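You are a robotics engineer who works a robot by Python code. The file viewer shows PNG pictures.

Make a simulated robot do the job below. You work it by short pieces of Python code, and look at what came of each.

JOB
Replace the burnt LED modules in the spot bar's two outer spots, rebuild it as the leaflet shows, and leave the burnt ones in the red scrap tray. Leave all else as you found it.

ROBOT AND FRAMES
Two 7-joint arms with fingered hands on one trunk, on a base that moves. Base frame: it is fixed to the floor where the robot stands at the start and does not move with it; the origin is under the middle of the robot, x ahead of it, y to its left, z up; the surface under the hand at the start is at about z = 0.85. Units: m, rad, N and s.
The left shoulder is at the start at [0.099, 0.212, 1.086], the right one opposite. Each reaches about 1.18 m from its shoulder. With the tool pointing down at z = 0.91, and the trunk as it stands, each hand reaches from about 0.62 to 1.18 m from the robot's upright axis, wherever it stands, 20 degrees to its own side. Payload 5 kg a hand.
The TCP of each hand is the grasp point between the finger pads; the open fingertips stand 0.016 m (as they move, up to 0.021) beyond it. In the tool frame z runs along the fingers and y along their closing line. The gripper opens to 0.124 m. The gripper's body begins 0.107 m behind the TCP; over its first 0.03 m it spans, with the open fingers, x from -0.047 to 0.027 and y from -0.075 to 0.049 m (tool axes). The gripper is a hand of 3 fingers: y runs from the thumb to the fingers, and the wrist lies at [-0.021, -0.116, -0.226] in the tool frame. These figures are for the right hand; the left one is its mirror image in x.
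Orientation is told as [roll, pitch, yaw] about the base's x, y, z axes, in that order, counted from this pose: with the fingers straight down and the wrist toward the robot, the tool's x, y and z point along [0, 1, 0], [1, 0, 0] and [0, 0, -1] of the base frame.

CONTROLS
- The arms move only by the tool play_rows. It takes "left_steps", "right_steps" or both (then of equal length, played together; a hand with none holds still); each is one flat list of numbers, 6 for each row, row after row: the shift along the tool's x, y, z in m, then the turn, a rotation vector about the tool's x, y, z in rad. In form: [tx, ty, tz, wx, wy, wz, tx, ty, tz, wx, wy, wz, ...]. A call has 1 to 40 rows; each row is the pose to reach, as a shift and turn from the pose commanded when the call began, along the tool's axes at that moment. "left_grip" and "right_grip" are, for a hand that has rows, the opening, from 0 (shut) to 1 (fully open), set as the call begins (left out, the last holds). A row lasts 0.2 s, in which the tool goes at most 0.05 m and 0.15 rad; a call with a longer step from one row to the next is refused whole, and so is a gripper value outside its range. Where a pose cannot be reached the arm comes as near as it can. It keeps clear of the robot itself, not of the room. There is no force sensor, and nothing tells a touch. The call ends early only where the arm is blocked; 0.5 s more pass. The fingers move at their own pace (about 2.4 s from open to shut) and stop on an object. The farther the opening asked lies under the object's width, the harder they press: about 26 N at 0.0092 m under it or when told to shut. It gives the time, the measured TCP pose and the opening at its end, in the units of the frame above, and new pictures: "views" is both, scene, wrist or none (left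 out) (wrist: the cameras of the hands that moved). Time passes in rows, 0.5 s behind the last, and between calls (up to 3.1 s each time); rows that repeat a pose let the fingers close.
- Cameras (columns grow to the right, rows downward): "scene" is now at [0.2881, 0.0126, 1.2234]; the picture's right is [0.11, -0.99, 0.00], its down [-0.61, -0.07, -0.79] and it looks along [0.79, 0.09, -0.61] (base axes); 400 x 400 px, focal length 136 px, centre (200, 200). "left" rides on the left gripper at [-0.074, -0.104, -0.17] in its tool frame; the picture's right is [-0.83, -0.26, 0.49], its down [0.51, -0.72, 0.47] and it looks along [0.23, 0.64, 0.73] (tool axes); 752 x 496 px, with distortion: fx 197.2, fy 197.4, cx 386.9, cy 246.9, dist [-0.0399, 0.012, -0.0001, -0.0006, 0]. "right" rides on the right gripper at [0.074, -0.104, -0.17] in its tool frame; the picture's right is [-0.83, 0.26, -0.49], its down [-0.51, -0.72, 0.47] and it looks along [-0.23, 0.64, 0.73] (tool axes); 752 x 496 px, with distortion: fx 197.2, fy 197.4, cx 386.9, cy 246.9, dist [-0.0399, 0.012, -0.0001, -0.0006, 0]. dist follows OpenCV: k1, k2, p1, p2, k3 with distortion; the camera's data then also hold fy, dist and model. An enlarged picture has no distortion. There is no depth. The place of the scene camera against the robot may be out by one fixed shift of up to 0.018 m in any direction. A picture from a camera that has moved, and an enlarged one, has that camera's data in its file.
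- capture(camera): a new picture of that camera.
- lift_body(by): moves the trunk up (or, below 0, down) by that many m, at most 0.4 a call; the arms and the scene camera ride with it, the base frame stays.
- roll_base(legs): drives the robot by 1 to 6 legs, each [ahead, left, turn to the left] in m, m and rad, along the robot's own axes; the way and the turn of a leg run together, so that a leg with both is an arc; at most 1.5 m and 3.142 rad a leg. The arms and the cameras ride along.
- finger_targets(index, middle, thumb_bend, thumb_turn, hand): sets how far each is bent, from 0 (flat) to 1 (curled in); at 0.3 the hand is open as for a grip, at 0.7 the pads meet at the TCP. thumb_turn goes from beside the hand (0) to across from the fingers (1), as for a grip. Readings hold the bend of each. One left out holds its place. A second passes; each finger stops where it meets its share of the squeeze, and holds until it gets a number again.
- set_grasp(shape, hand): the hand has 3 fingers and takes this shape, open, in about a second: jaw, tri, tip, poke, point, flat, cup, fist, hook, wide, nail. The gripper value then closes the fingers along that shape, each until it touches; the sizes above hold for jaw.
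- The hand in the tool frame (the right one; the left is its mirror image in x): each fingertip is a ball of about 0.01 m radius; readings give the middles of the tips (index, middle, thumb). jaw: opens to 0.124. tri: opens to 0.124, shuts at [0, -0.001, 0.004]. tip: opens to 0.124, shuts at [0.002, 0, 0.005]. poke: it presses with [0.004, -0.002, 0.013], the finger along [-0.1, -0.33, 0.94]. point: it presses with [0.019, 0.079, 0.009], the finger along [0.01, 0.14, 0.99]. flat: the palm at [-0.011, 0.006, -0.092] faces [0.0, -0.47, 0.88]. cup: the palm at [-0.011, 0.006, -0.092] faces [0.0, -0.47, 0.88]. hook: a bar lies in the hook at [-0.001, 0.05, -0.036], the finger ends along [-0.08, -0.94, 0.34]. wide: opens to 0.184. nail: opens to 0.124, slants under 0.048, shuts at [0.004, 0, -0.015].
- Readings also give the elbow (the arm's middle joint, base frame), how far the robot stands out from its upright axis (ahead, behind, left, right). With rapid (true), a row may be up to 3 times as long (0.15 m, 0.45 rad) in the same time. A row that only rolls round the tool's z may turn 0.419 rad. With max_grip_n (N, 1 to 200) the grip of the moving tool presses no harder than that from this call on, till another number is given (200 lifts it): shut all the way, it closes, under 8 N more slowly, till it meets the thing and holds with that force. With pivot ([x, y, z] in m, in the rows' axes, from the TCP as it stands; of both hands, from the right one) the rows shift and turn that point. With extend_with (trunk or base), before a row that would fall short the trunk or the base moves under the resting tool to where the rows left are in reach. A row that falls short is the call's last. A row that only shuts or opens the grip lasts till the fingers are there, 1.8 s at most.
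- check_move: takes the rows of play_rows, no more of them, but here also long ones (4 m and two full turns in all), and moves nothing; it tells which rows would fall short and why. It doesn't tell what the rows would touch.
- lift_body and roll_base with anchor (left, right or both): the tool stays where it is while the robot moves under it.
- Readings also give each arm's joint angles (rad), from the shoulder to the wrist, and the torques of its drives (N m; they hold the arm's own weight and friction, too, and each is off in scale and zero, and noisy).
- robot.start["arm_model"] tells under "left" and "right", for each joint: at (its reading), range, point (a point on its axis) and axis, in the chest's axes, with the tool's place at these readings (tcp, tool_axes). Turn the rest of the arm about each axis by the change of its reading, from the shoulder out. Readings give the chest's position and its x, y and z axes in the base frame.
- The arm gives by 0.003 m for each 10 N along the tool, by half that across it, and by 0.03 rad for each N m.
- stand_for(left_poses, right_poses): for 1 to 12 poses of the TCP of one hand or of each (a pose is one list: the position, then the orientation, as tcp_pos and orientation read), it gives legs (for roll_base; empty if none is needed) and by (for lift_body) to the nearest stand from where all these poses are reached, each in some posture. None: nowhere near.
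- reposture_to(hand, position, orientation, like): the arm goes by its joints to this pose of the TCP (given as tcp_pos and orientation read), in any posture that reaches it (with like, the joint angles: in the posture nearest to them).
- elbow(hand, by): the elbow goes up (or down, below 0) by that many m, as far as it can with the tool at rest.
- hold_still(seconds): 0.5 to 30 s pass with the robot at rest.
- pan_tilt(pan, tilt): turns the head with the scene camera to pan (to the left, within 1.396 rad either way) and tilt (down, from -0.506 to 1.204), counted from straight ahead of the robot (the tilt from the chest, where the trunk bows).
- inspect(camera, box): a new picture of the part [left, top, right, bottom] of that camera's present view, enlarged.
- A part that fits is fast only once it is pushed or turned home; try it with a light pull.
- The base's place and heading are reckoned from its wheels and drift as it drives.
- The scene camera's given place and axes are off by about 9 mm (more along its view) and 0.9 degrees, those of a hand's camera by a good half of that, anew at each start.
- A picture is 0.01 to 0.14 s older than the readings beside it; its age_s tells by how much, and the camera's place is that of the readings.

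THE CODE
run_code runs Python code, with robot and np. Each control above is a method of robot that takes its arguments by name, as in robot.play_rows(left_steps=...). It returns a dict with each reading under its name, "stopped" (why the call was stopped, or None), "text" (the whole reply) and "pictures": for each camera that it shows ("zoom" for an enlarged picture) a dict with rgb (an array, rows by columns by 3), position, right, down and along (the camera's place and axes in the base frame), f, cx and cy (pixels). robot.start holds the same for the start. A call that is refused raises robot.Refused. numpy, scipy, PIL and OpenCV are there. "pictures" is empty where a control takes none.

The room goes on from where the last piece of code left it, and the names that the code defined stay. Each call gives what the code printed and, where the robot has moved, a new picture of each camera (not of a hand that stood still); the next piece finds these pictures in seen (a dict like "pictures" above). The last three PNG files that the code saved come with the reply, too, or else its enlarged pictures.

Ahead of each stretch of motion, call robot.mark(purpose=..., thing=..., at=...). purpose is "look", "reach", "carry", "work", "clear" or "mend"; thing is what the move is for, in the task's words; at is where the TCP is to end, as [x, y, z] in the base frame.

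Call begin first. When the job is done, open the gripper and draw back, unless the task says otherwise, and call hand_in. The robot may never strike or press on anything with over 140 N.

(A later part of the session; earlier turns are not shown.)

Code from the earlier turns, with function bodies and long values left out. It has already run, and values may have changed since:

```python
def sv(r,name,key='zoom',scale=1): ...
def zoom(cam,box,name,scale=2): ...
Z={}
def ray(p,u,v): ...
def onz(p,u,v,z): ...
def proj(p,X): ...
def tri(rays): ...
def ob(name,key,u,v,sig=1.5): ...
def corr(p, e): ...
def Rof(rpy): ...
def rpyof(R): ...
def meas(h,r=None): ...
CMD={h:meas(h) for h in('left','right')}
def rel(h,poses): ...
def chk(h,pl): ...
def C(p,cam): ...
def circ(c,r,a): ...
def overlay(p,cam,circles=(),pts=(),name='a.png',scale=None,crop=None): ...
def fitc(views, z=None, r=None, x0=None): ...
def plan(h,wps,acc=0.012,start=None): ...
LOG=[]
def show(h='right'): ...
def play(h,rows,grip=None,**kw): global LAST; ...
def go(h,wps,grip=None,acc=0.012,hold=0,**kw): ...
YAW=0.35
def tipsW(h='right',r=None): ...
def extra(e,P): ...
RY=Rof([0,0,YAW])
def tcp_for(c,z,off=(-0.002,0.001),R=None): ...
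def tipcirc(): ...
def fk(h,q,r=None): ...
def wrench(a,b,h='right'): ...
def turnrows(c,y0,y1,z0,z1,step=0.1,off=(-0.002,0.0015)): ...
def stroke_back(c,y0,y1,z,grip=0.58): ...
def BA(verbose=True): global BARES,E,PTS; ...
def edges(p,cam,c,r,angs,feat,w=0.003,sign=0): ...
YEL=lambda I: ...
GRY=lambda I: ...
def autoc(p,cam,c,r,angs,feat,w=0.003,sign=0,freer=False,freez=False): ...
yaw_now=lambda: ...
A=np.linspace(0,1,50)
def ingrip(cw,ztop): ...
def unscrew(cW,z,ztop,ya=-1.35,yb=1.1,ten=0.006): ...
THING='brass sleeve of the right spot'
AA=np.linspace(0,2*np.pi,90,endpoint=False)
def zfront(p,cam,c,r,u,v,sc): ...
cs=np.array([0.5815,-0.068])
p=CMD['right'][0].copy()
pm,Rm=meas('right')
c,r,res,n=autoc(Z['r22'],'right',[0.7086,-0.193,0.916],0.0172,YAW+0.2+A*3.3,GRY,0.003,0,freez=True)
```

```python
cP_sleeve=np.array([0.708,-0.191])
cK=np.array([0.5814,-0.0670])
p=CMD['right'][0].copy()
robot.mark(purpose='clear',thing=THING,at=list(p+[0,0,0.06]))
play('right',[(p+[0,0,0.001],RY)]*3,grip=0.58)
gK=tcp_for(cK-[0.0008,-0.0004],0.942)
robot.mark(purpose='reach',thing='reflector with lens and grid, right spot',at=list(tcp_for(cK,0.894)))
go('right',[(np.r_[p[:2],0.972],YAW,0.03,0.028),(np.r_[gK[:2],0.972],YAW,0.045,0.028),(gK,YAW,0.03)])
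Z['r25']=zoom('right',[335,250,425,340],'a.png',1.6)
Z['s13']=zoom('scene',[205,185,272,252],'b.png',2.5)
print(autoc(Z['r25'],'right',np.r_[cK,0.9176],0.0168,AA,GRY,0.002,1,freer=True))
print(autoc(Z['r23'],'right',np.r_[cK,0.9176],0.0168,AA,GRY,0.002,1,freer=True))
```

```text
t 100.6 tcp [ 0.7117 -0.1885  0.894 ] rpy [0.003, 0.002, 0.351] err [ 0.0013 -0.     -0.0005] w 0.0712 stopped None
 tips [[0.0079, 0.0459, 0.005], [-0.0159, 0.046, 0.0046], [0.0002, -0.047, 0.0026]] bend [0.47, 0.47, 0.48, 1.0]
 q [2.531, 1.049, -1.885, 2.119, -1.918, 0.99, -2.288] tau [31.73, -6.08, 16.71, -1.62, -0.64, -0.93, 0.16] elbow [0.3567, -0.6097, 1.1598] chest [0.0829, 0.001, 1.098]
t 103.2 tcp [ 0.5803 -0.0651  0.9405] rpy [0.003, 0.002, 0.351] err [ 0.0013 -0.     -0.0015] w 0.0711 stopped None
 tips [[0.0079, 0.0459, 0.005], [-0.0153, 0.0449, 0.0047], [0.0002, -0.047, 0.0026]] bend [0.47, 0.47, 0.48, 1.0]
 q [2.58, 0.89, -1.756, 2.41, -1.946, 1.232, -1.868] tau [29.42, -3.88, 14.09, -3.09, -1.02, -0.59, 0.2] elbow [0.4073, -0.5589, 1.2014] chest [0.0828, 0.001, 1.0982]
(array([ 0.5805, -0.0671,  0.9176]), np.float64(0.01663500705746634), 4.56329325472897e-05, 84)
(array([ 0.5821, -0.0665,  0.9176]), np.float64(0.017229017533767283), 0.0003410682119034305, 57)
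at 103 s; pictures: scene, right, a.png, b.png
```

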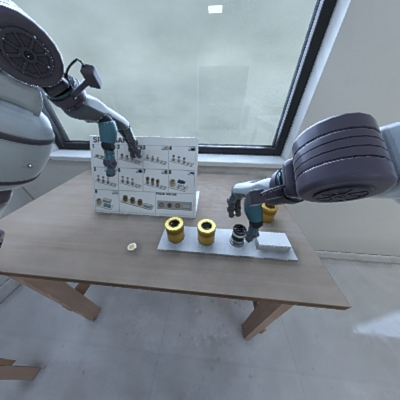

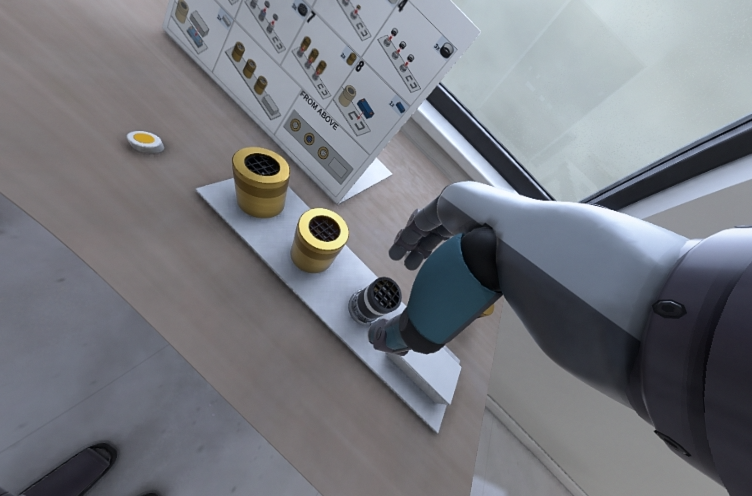

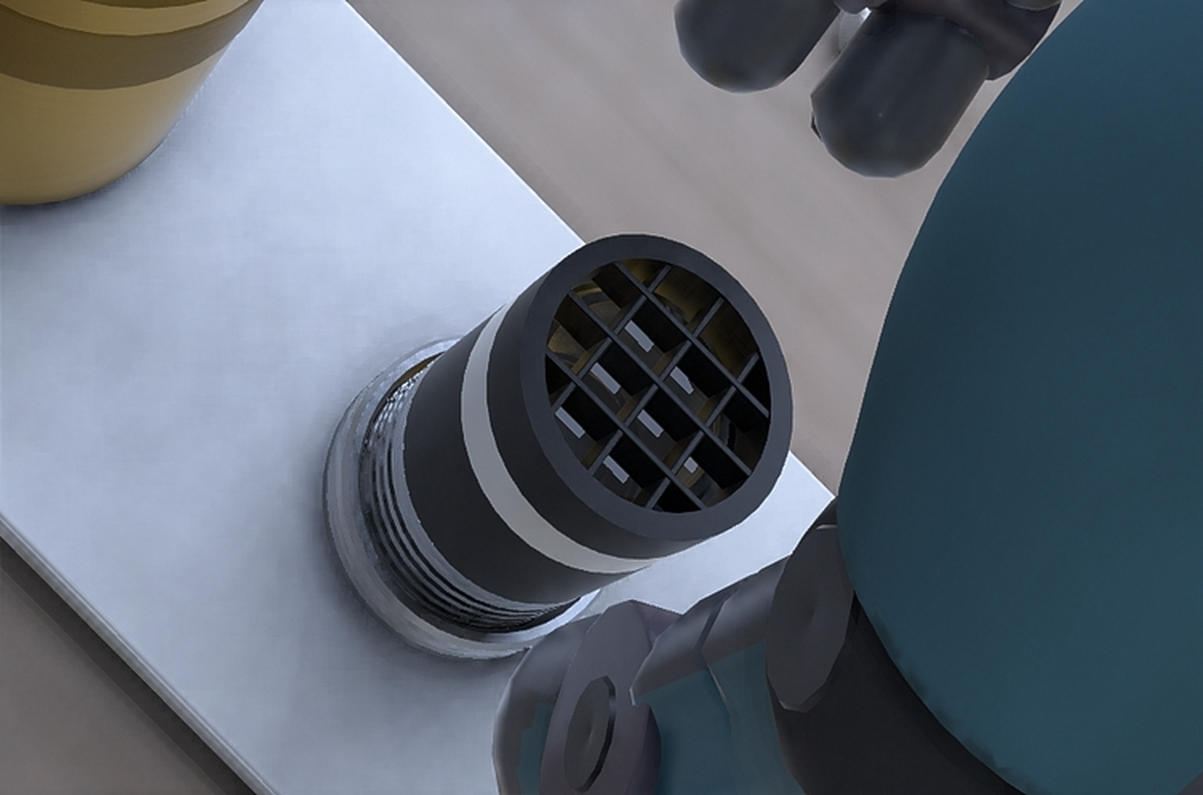

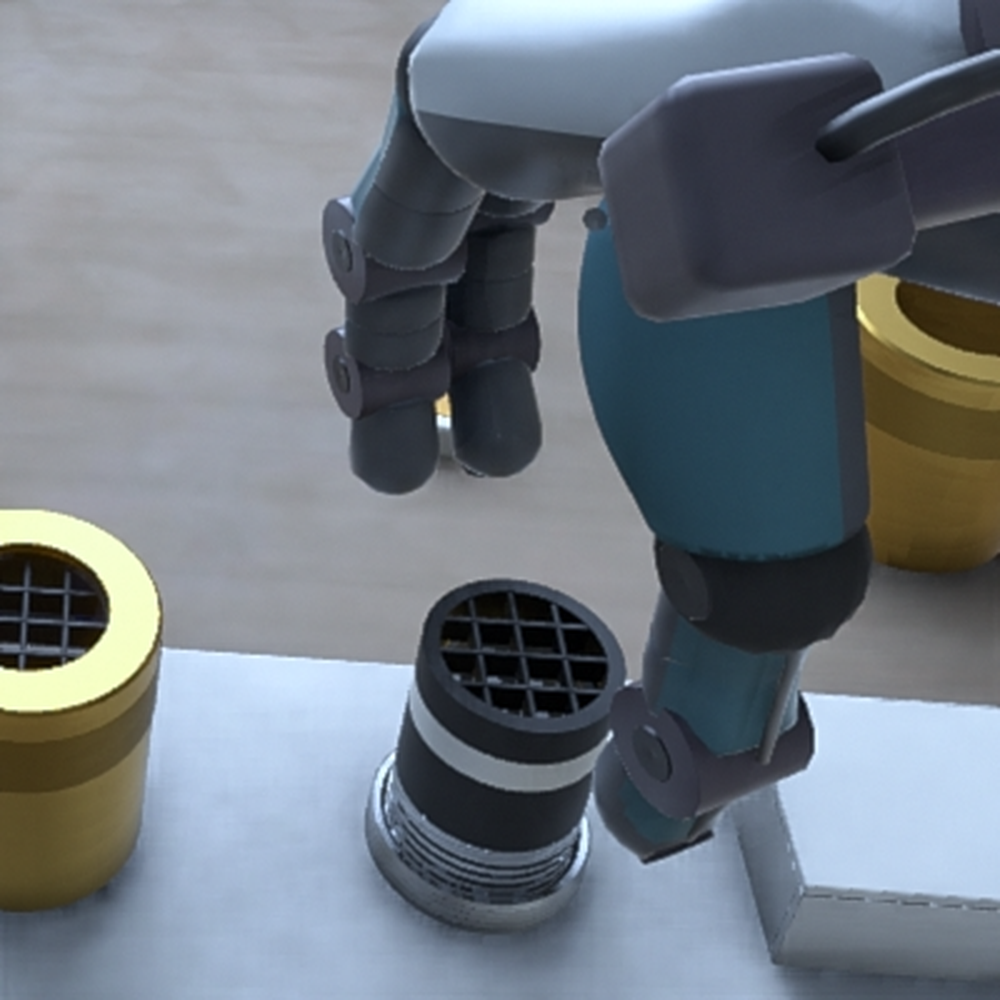

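```python
c,r,res,n=autoc(Z['r25'],'right',[0.5805,-0.0671,0.9176],0.020,YAW-1.2+A*2.4,GRY,0.002,1,freer=True);print(c,r,res)
cK=np.array([0.5805,-0.0671])
for n,u,v,r in [('top',553,478,0.02),('grid bottom',520,500,0.02),('lens bottom',500,513,0.02),('refl bottom',440,553,0.02)]: print(n,zfront(Z['r25'],'right',cK,r,u,v,1.6))
overlay(Z['r25'],'right',[np.r_[cK,z,0.02] for z in (0.9176,0.9086,0.9006,0.8806)]+[np.r_[cK,z,0.0235] for z in (0.8546,0.8626)],name='a.png')
def servo(cw,off,z):
    """commanded TCP that puts the world point cw at tool offset off, allowing for the present tracking error"""
    pm,Rm=meas('right'); e=pm-CMD['right'][0]
    return tcp_for(cw,z,off,CMD['right'][1])-np.r_[e[:2],0]
g=servo(cK,(-0.002,0.0012),0.8955); print(g)
go('right',[(g+[0,0,0.03],YAW,0.015,0.01),(g,YAW,0.015)],grip=0.48)
play('right',[CMD['right']],grip=0.0,max_grip_n=9)
print(tipcirc())
Z['r26']=zoom('right',[345,245,435,335],'b.png',1.6)
Z['s14']=zoom('scene',[205,195,272,262],'c.png',2.5)
```

```text
[ 0.5806 -0.0671  0.9176] 0.02006084547509294 3.7680365873243166e-05
top 0.9160412513656888
grid bottom 0.9061211339749812
lens bottom 0.8998188728742671
refl bottom 0.8789819532013957
[ 0.5774 -0.0656  0.8955]
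t 104.6 tcp [ 0.5775 -0.0665  0.8955] rpy [0.003, 0.002, 0.349] err [ 0.0001 -0.0009  0.    ] w 0.0591 stopped None
 tips [[0.0083, 0.0389, 0.0049], [-0.0152, 0.0389, 0.0042], [-0.0002, -0.0407, 0.0027]] bend [0.51, 0.51, 0.51, 1.0]
 q [2.525, 0.89, -1.812, 2.431, -2.058, 1.208, -1.822] tau [29.45, -4.13, 13.98, -2.26, -1.11, -0.54, 0.17] elbow [0.413, -0.5598, 1.1787] chest [0.0835, 0.0003, 1.0949]
t 106.3 tcp [ 0.5783 -0.0664  0.8956] rpy [0.003, 0.001, 0.351] err [ 0.0009 -0.0008  0.0001] w 0.0325 stopped None
 tips [[0.0074, 0.0254, 0.0053], [-0.0154, 0.025, 0.0041], [0.0004, -0.0276, 0.004]] bend [0.6, 0.6, 0.59, 1.0]
 q [2.525, 0.89, -1.81, 2.431, -2.058, 1.208, -1.822] tau [29.24, -3.37, 13.59, -1.39, -0.71, -0.28, 0.14] elbow [0.413, -0.5598, 1.1787] chest [0.0838, 0.0005, 1.0949]
(array([-0.0036, -0.0001]), np.float64(0.027767962562240553))
at 106 s; pictures: scene, right, a.png, b.png, c.png
```

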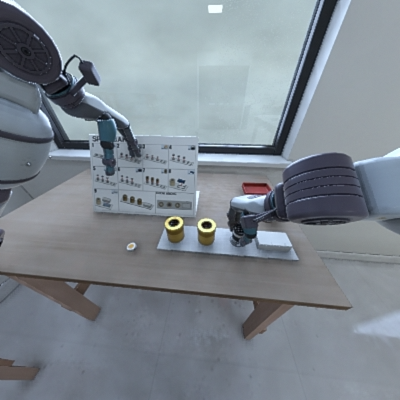

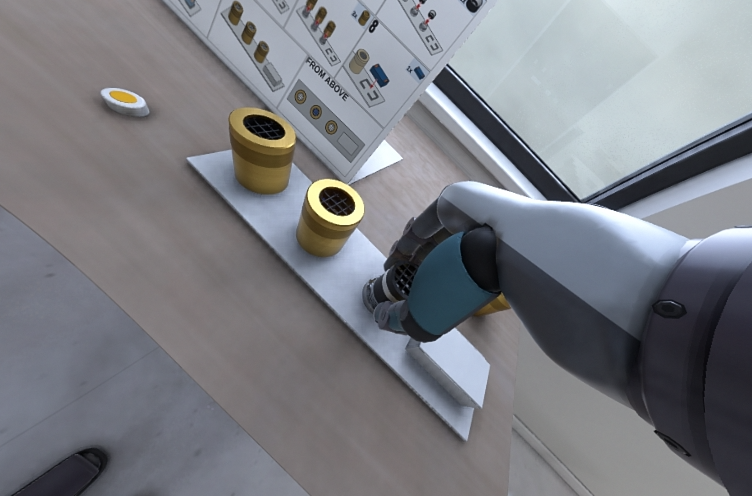

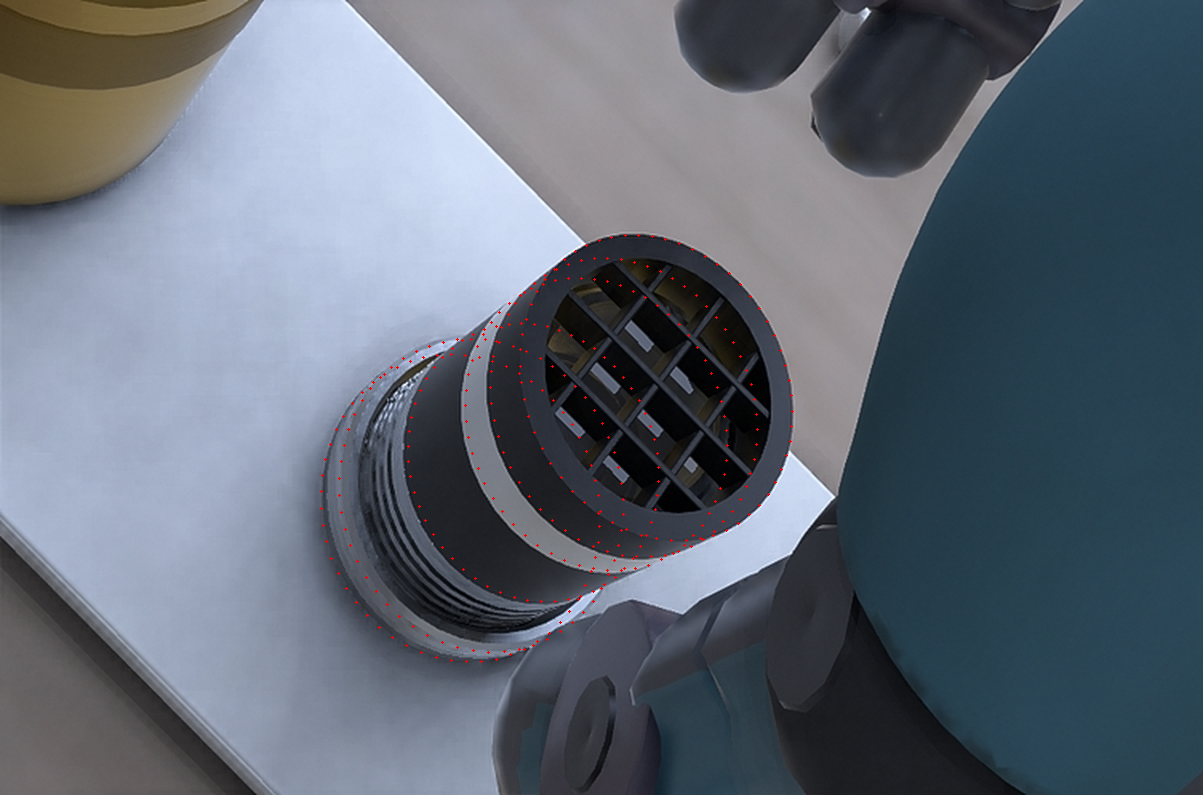

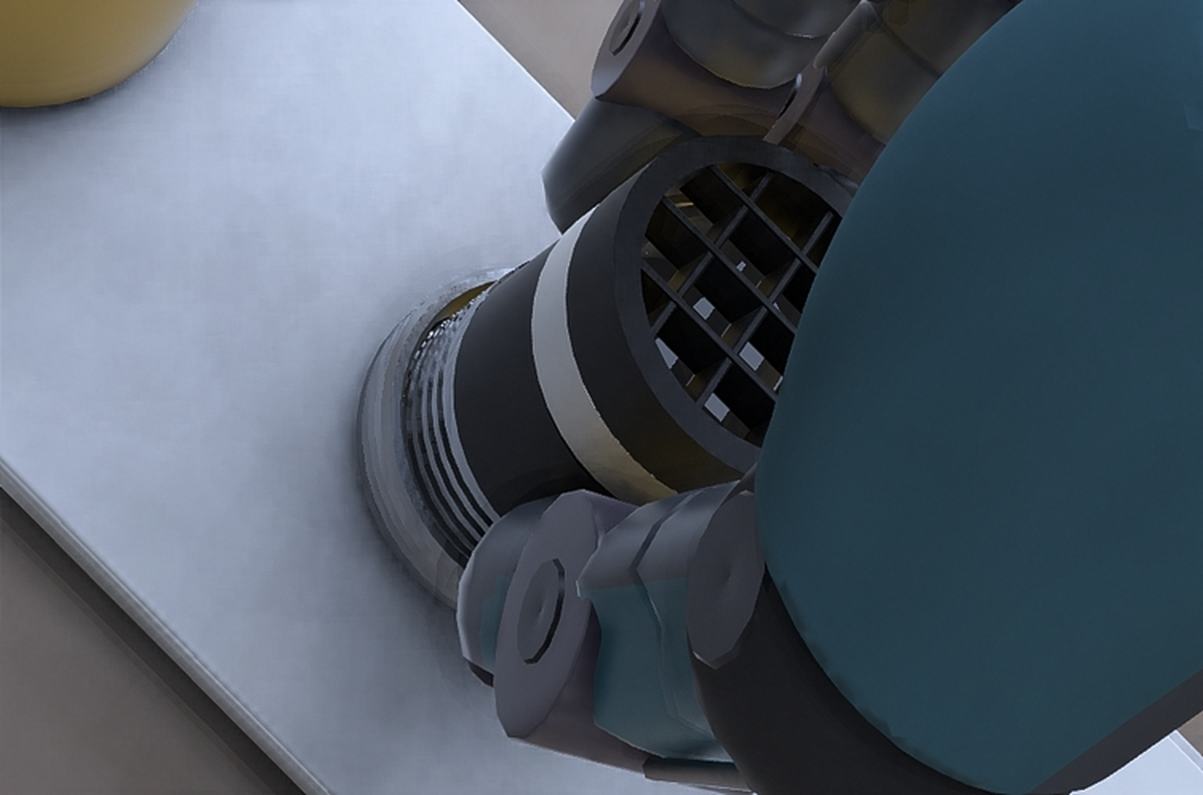

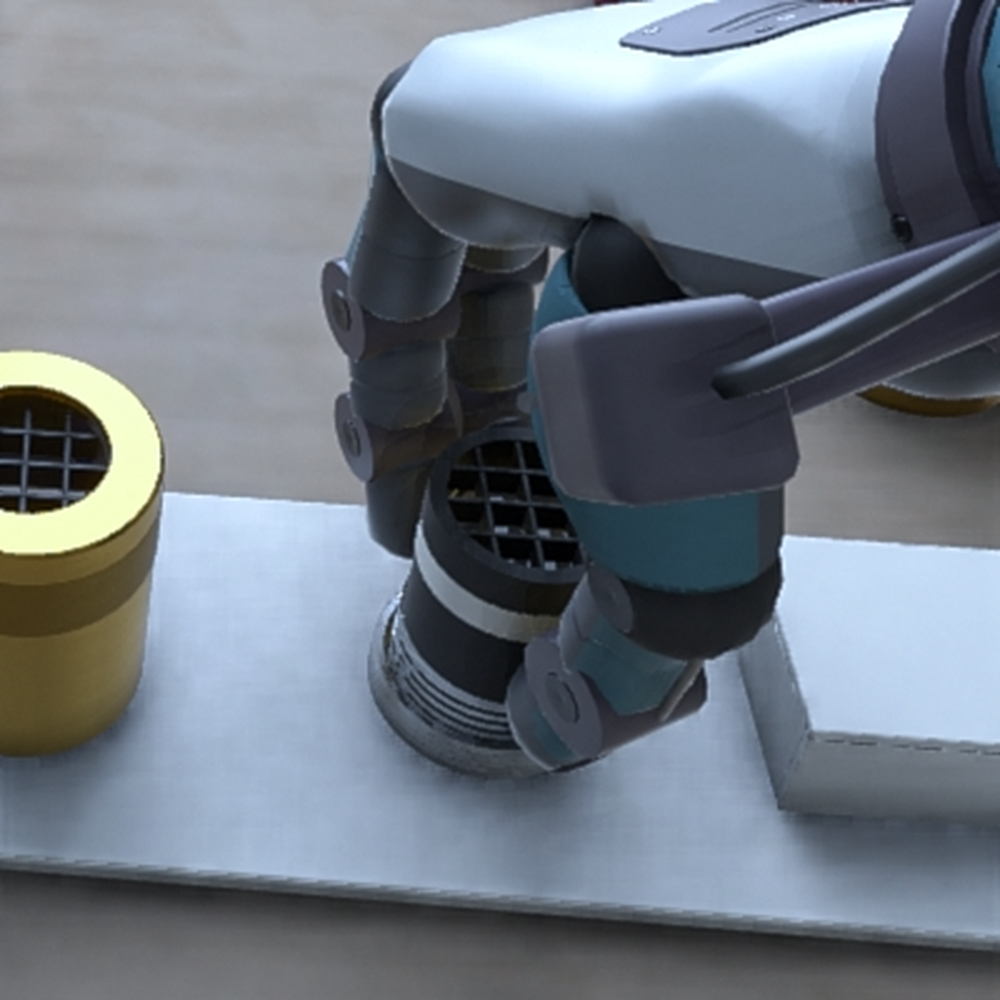

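```python
THING='reflector with lens and grid, right spot'
GK_R=(CMD['right'][0].copy(),meas('right'))
p=CMD['right'][0].copy()
PARK_K=np.array([0.715,0.005])
robot.mark(purpose='carry',thing=THING,at=list(tcp_for(PARK_K,0.866)))
go('right',[(p+[0,0,0.022],YAW,0.005)],acc=0.003)
print(wrench(LOG[-2],LOG[-1]))
Z['r27']=zoom('right',[345,245,435,335],'b.png',1.6)
Z['s15']=zoom('scene',[205,195,272,262],'c.png',2.5)
```

```text
t 108.0 tcp [ 0.5775 -0.0658  0.9172] rpy [0.003, 0.002, 0.349] err [ 0.0001 -0.0002 -0.0003] w 0.0313 stopped None
 tips [[0.0074, 0.0254, 0.0053], [-0.0157, 0.0234, 0.0045], [0.0012, -0.0278, 0.0037]] bend [0.6, 0.61, 0.6, 1.0]
 q [2.553, 0.892, -1.78, 2.424, -1.998, 1.222, -1.845] tau [30.16, -4.66, 14.12, -2.88, -0.96, -0.55, 0.13] elbow [0.4065, -0.561, 1.1894] chest [0.0836, 0.0004, 1.0949]
[ 3.8296  4.1368  1.2754 -0.7769  0.7348 -0.0728]
at 108 s; pictures: scene, right, b.png, c.png
```

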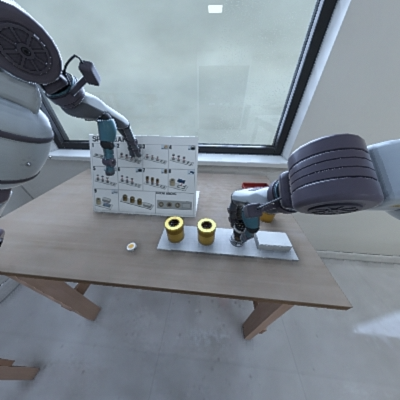

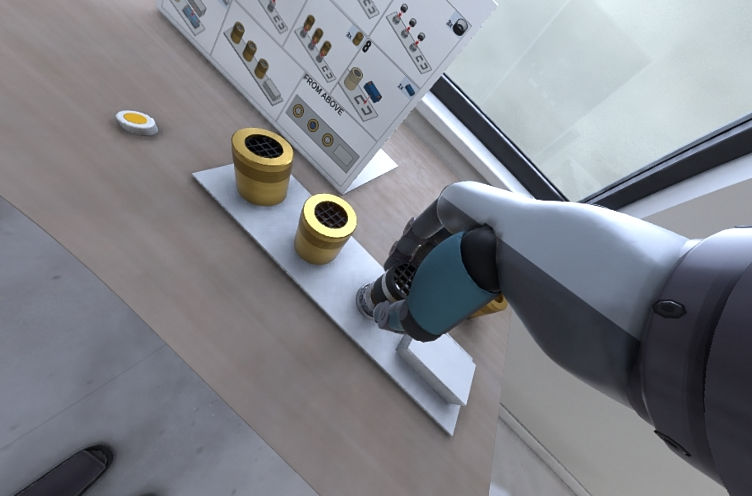

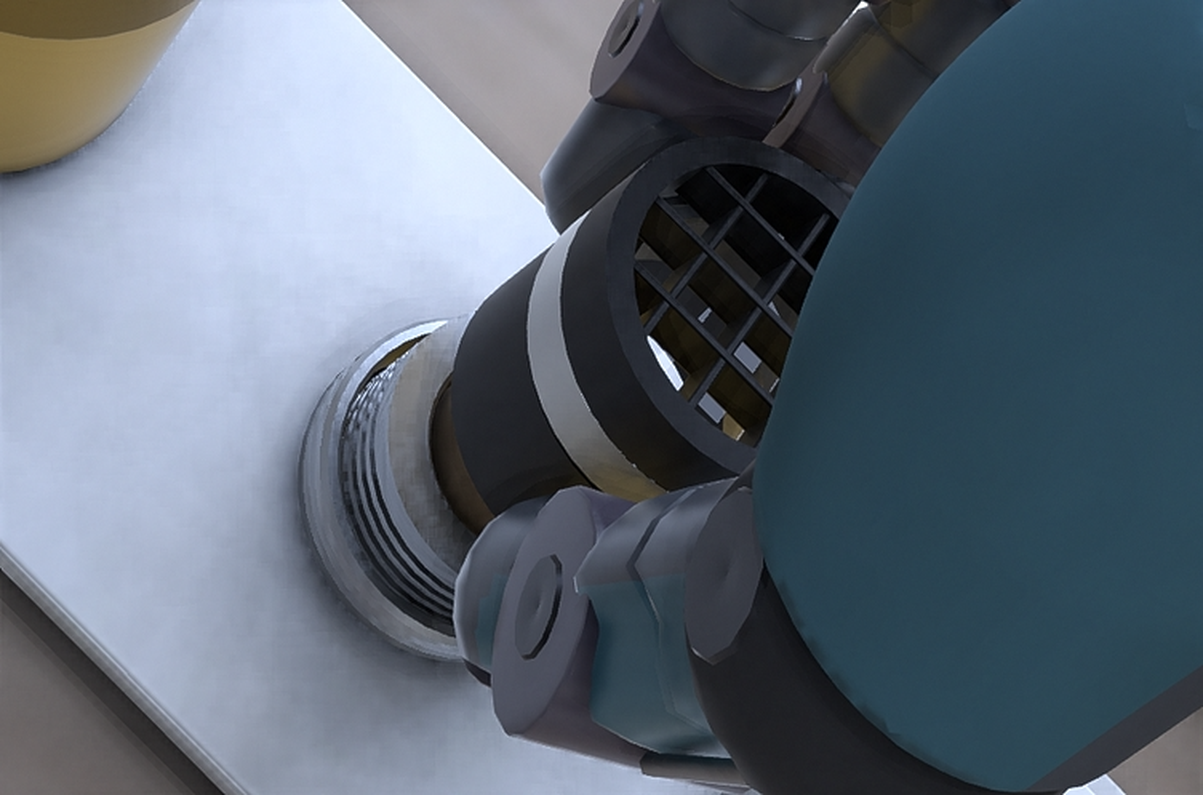

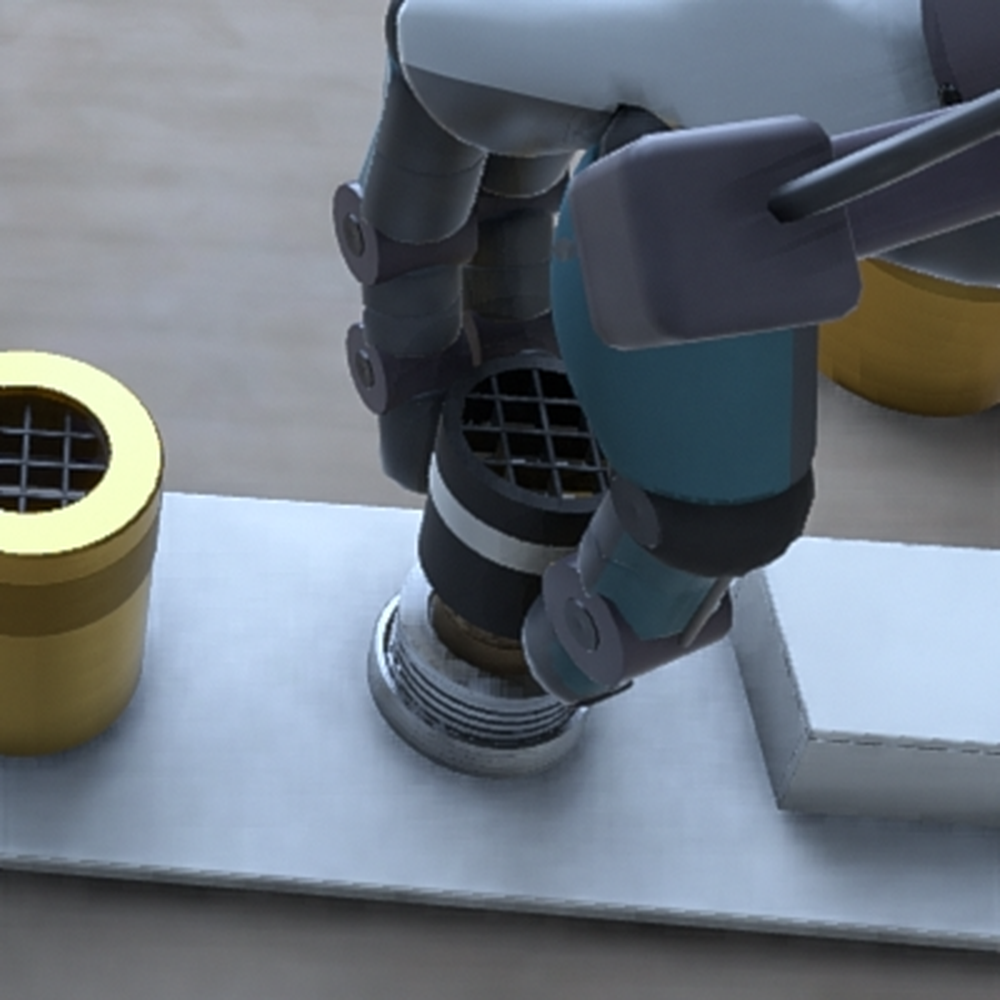

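```python
p=CMD['right'][0].copy()
g=tcp_for(PARK_K,0.8645)
go('right',[(np.r_[p[:2]+[0.005,0],0.935],YAW,0.015,0.012),(np.r_[g[:2],0.925],YAW,0.025,0.035),(g+[0,0,0.008],YAW,0.015,0.002),(g,YAW,0.003)],acc=0.006)
print(wrench(LOG[-2],LOG[-1]))
Z['r28']=zoom('right',[345,245,435,335],'a.png',1.6)
Z['s16']=zoom('scene',[200,190,267,257],'b.png',2.5)
seen_now=robot.capture(camera='right')['pictures']['right']
u,v=proj(C(seen_now,'right'),[0.5805,-0.067,0.875])[0]; print(u,v)
Z['r29']=zoom('right',[u-60,v-40,u+60,v+40],'c.png',1.6)
```

```text
t 111.7 tcp [0.7133 0.0068 0.8666] rpy [0.005, 0.001, 0.351] err [-0.0001  0.0003  0.0021] w 0.0316 stopped None
 tips [[0.0082, 0.024, 0.0047], [-0.0156, 0.0238, 0.0039], [0.0004, -0.0277, 0.0045]] bend [0.6, 0.61, 0.59, 1.0]
 q [2.429, 0.651, -1.82, 2.056, -2.072, 1.098, -1.916] tau [36.03, -0.97, 14.95, -1.56, -0.8, -0.21, 0.16] elbow [0.493, -0.4773, 1.1667] chest [0.0831, 0.0003, 1.0969]
[-6.9527 -9.5836  7.2846  1.3435 -0.671   0.3138]
370.44451092921304 529.1199418239363
Traceback (most recent call last):
  File "code44", line 10, in <module>
    Z['r29']=zoom('right',[u-60,v-40,u+60,v+40],'c.png',1.6)
             ~~~~^^^^^^^^^^^^^^^^^^^^^^^^^^^^^^^^^^^^^^^^^^^
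  File "code2", line 3, in zoom
    r=robot.inspect(camera=cam,box=box); return sv(r,name,scale=scale)
Refused: 569.1199418239363 is not a number from 0 to 496
at 112 s; pictures: scene, right, a.png, b.png
```

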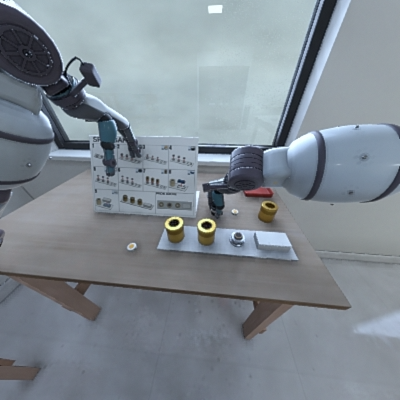

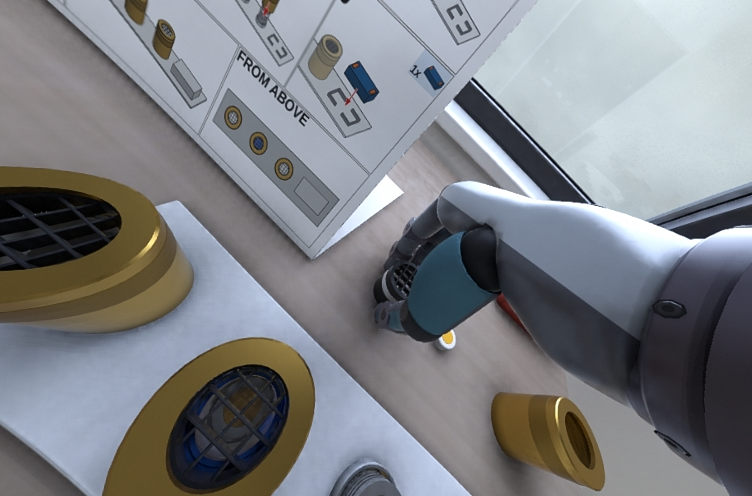

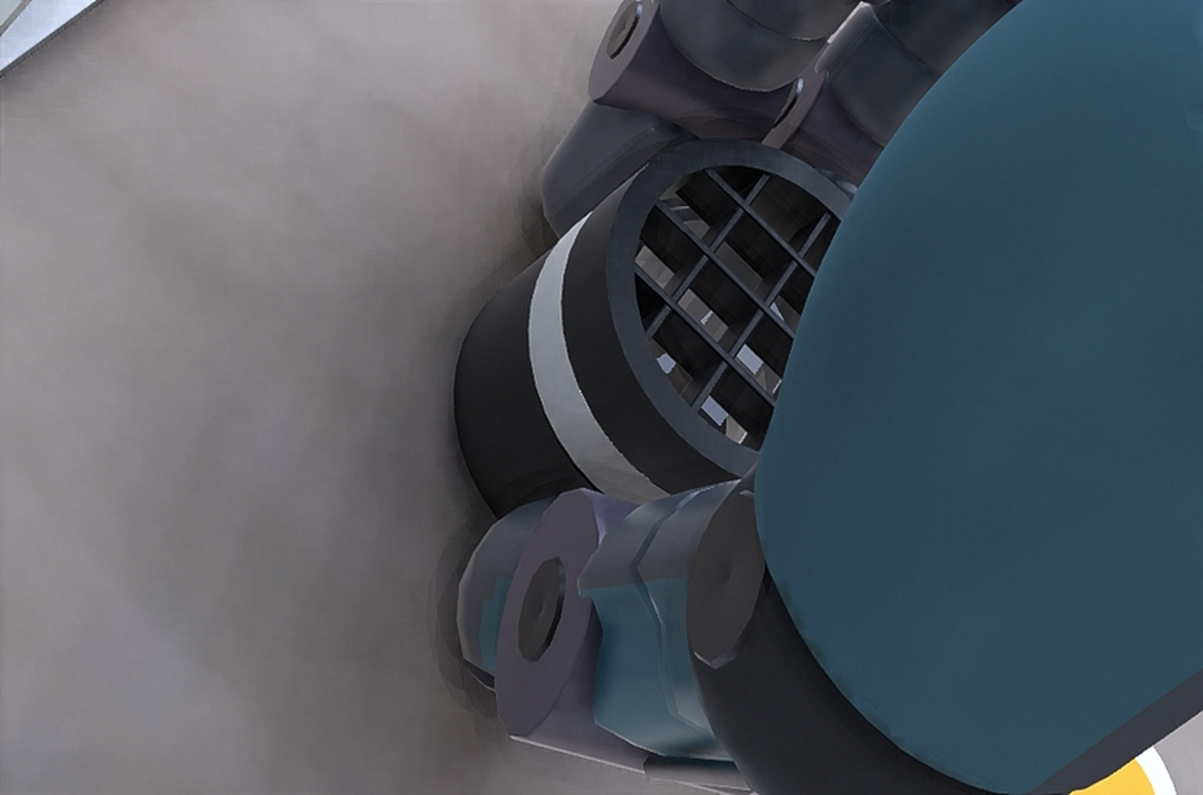

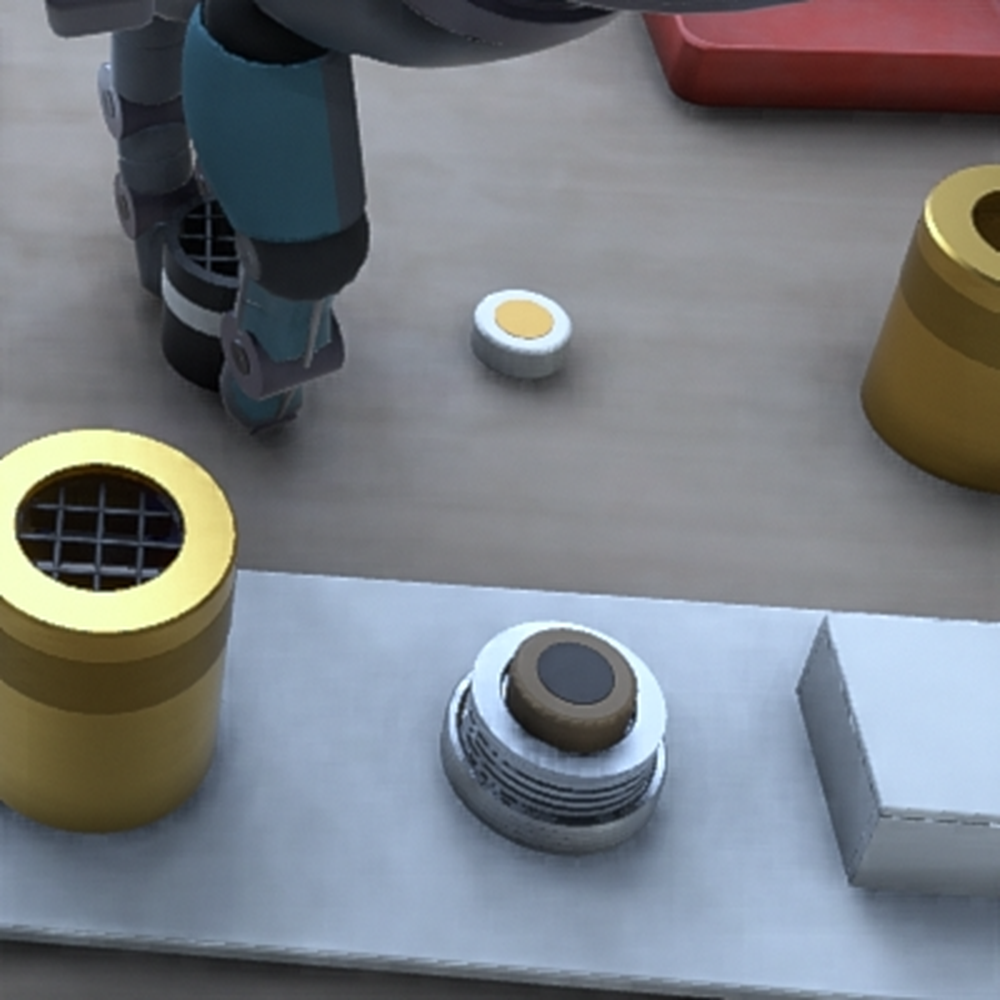

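```python
PK_R=(CMD['right'][0].copy(),meas('right'))
p=CMD['right'][0].copy()
robot.mark(purpose='clear',thing=THING,at=list(p+[0,0,0.06]))
play('right',[(p+[0,0,0.002],RY)]*3,grip=0.46)
THING='burnt LED module of the right spot'
g=tcp_for(cK-[0.0005,-0.0003],0.915,(-0.003,0.001))
robot.mark(purpose='reach',thing=THING,at=list(tcp_for(cK,0.896)))
go('right',[(np.r_[p[:2],0.94],YAW,0.02,0.025),(np.r_[g[:2],0.94],YAW,0.04,0.024),(g,YAW,0.02)])
Z['r29']=zoom('right',[335,255,425,345],'a.png',1.6)
Z['s17']=zoom('scene',[200,190,267,257],'b.png',2.5)
```

```text
t 112.8 tcp [0.7151 0.0069 0.8659] rpy [0.003, 0.002, 0.351] err [ 0.0017  0.0004 -0.0006] w 0.0525 stopped None
 tips [[0.0074, 0.0368, 0.0045], [-0.0169, 0.0348, 0.0043], [0.0003, -0.0386, 0.0024]] bend [0.53, 0.54, 0.56, 1.0]
 q [2.429, 0.651, -1.82, 2.054, -2.072, 1.1, -1.918] tau [38.0, -1.03, 16.44, -1.25, -0.95, -0.46, 0.23] elbow [0.4908, -0.4744, 1.1674] chest [0.0836, 0.0003, 1.0968]
t 115.3 tcp [ 0.5796 -0.0647  0.9136] rpy [0.003, 0.002, 0.351] err [ 0.0016 -0.0004 -0.0014] w 0.0579 stopped None
 tips [[0.0078, 0.0372, 0.0051], [-0.0158, 0.0374, 0.0043], [0.0005, -0.0398, 0.0043]] bend [0.51, 0.52, 0.51, 1.0]
 q [2.529, 0.888, -1.782, 2.423, -2.023, 1.22, -1.84] tau [30.79, -3.39, 14.39, -2.35, -0.98, -0.54, 0.15] elbow [0.4141, -0.5613, 1.188] chest [0.0825, -0.0004, 1.1007]
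at 115 s; pictures: scene, right, a.png, b.png
```

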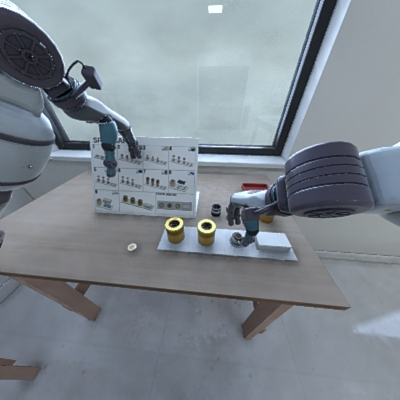

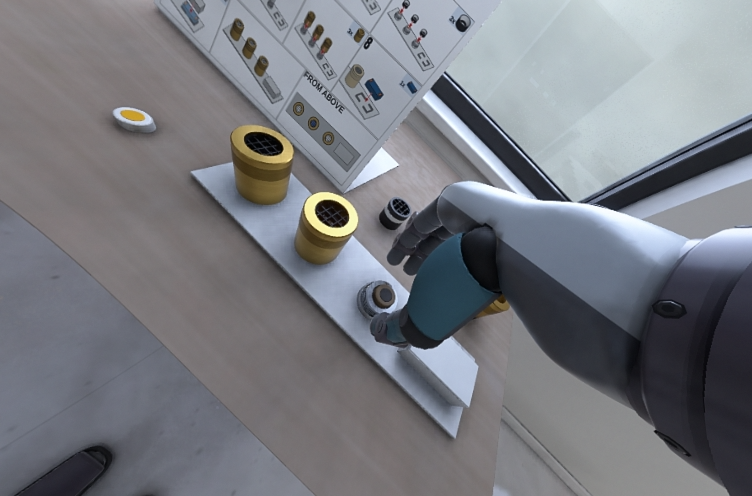

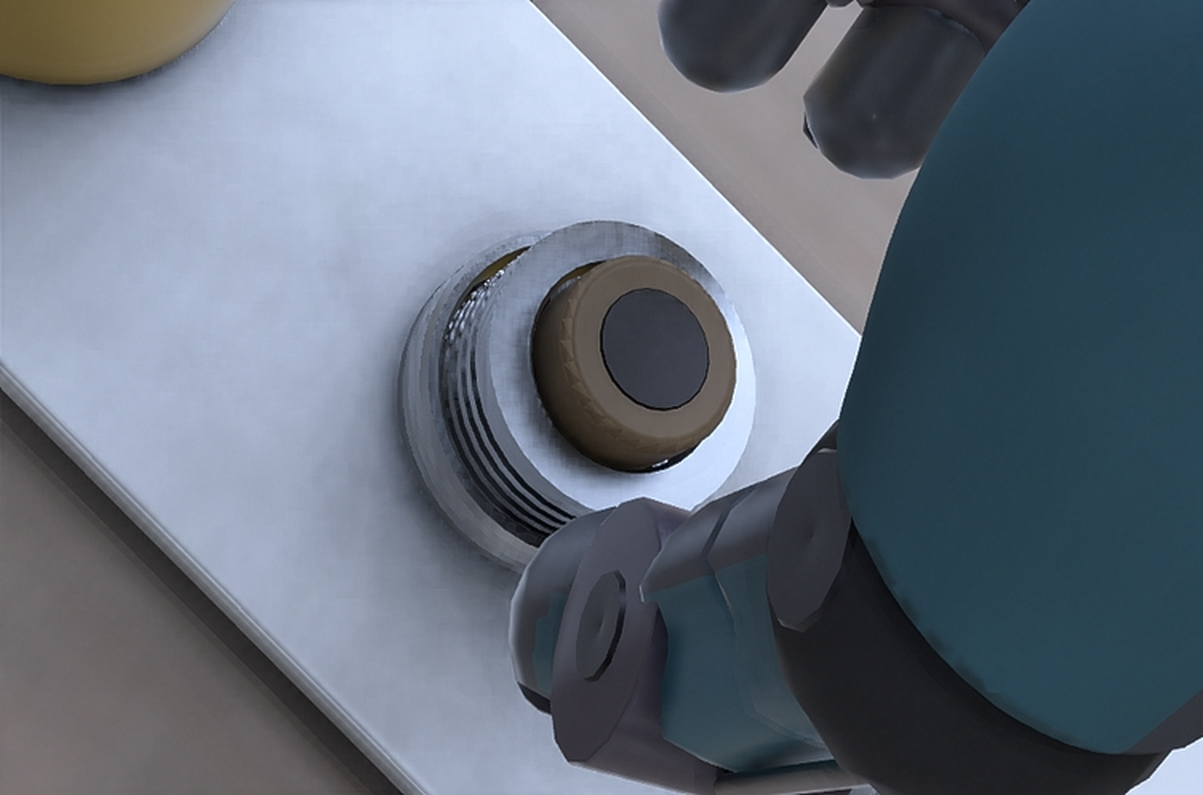

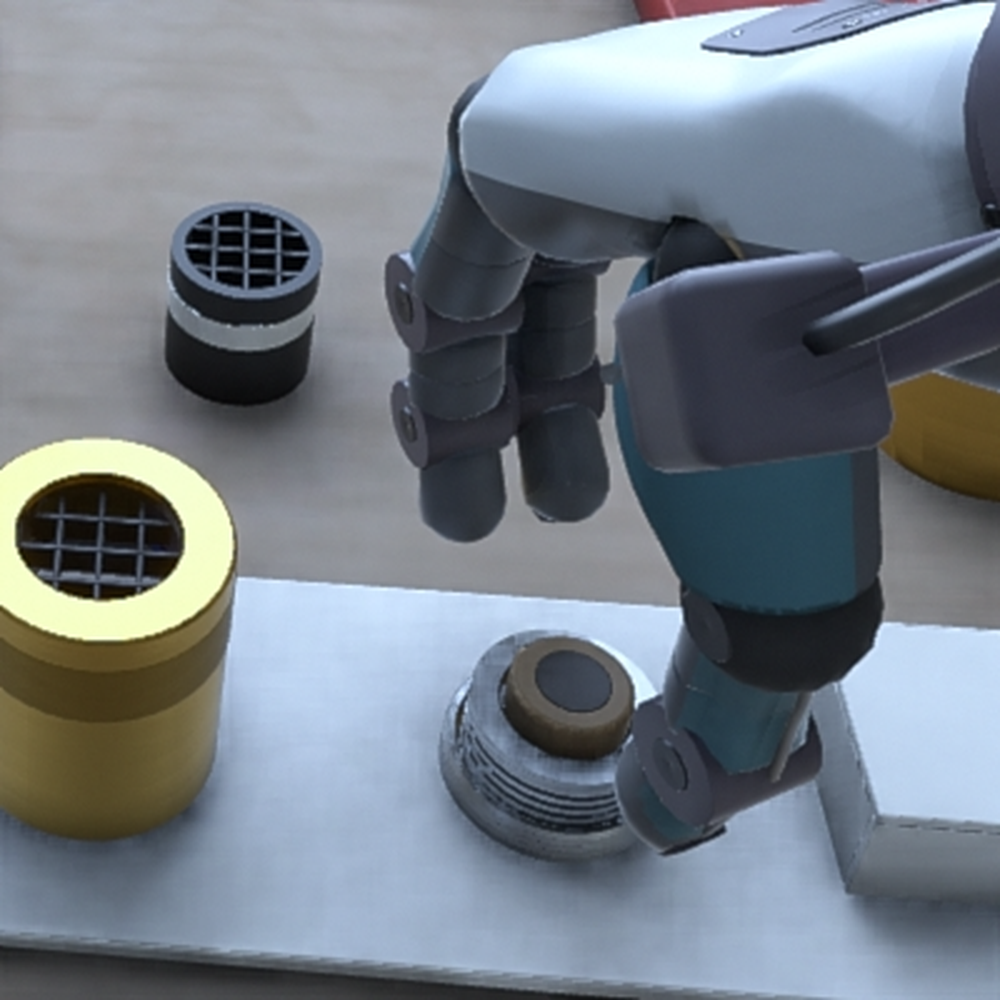

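```python
hs=fitc([(Z['r29'],'right',[(490,350),(600,221),(756,385),(545,475),(700,262),(725,480),(515,268)],1.6)],r=0.02,x0=[0,0,0.88]);print('heat sink top r=.02',hs)
zH=0.8803
hs=fitc([(Z['r29'],'right',[(490,350),(600,221),(756,385),(545,475),(700,262),(725,480),(515,268)],1.6)],z=zH);print('heat sink top',hs)
pk=fitc([(Z['r29'],'right',[(531,345),(590,262),(645,473),(695,450),(555,428),(548,295)],1.6)],z=zH);print('pocket',pk)
for z in (0.885,0.887,0.889):
    print(z,autoc(Z['r29'],'right',[0.5805,-0.067,z],0.0078,AA,YEL,0.003,1,freer=True), fitc([(Z['r29'],'right',[(640,255),(736,365),(700,282),(715,432)],1.6)],z=z-0.001))
print('LED body bottom',fitc([(Z['r29'],'right',[(534,350),(560,432),(630,471),(550,305),(675,458)],1.6)],z=zH))
print('new LED disc',autoc(Z['r24'],'right',[0.7244,-0.074,0.8598],0.0078,AA,YEL,0.003,-1,freer=True))
print('new LED bottom',fitc([(Z['r24'],'right',[(487,440),(520,508),(605,542),(680,515)],1.6)],z=0.850))
print('new LED top',fitc([(Z['r24'],'right',[(585,328),(715,435),(670,356),(530,345)],1.6)],z=0.859))
print(tri([ray(C(Z['r29'],'right'),655/1.6,349/1.6),ray(C(Z['s17'],'scene'),575/2.5,681/2.5)]))
```

```text
heat sink top r=.02 (array([ 0.5803, -0.0689,  0.8807,  0.02  ]), 5.63333473424677e-05)
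heat sink top (array([ 0.5806, -0.069 ,  0.8803,  0.02  ]), 5.643752377438283e-05)
pocket (array([ 0.5805, -0.069 ,  0.8803,  0.0144]), 0.00011657052396615294)
0.885 (array([ 0.5823, -0.0697,  0.885 ]), np.float64(0.00808533262946503), 2.8393579758773796e-05, 90) (array([ 0.582 , -0.0696,  0.884 ,  0.0134]), 0.00011884680387544179)
0.887 (array([ 0.5811, -0.0693,  0.887 ]), np.float64(0.008005713633074703), 4.167651801845022e-05, 90) (array([ 0.5807, -0.0692,  0.886 ,  0.0133]), 0.00011763519239738036)
0.889 (array([ 0.5798, -0.0689,  0.889 ]), np.float64(0.007919247695741729), 3.3069679342134783e-05, 90) (array([ 0.5794, -0.0688,  0.888 ,  0.0132]), 0.00011642358091925262)
LED body bottom (array([ 0.5793, -0.0691,  0.8803,  0.0132]), 1.686007420266022e-05)
new LED disc (array([ 0.7221, -0.0728,  0.8598]), np.float64(0.008084831949325681), 2.938592546315906e-05, 90)
new LED bottom (array([ 0.7217, -0.0732,  0.85  ,  0.0128]), 2.7020098292393148e-05)
new LED top (array([ 0.7222, -0.0729,  0.859 ,  0.0128]), 3.533349589727262e-05)
(array([ 0.5824, -0.0691,  0.885 ]), [0.0006165825963619057, 0.0006165825963618514])
at 115 s; pictures: none, as the robot has not moved
```

```python
cL=np.array([0.5795,-0.0690]); cH_R=np.array([0.5805,-0.069])
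g=servo(cL,(-0.003,0.0006),0.8955); print(g)
go('right',[(g+[0,0,0.010],YAW,0.006,0.003),(g,YAW,0.004)],grip=0.33,acc=0.005)
Z['r30']=zoom('right',[345,255,425,335],'a.png',1.6)
play('right',[CMD['right']],grip=0.0,max_grip_n=7)
print(tipcirc())
Z['r31']=zoom('right',[345,255,425,335],'b.png',1.6)
Z['s18']=zoom('scene',[200,190,267,257],'c.png',2.5)
```

```text
[ 0.5763 -0.066   0.8955]
t 116.8 tcp [ 0.5779 -0.0672  0.8954] rpy [0.003, 0.002, 0.351] err [ 0.0016 -0.0012 -0.0001] w 0.0401 stopped None
 tips [[0.008, 0.0309, 0.0048], [-0.0163, 0.0296, 0.0051], [0.0008, -0.0315, 0.0042]] bend [0.57, 0.57, 0.57, 1.0]
 q [2.496, 0.892, -1.798, 2.431, -2.072, 1.216, -1.824] tau [29.96, -2.7, 13.98, -1.67, -1.08, -0.48, 0.22] elbow [0.4148, -0.5633, 1.1754] chest [0.0821, -0.0004, 1.1007]
t 118.5 tcp [ 0.5776 -0.0667  0.8957] rpy [0.002, -0.001, 0.351] err [ 0.0013 -0.0007  0.0002] w 0.0184 stopped None
 tips [[0.0095, 0.0205, 0.0065], [-0.0152, 0.0233, 0.0046], [-0.0003, -0.0183, 0.0025]] bend [0.63, 0.62, 0.65, 1.0]
 q [2.496, 0.892, -1.796, 2.431, -2.075, 1.215, -1.824] tau [28.3, -2.89, 12.47, -0.17, -0.37, -0.39, 0.17] elbow [0.4128, -0.5622, 1.1748] chest [0.0822, -0.0004, 1.1007]
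(array([-0.0049,  0.0035]), np.float64(0.022295380911492347))
at 119 s; pictures: scene, right, a.png, b.png, c.png
```

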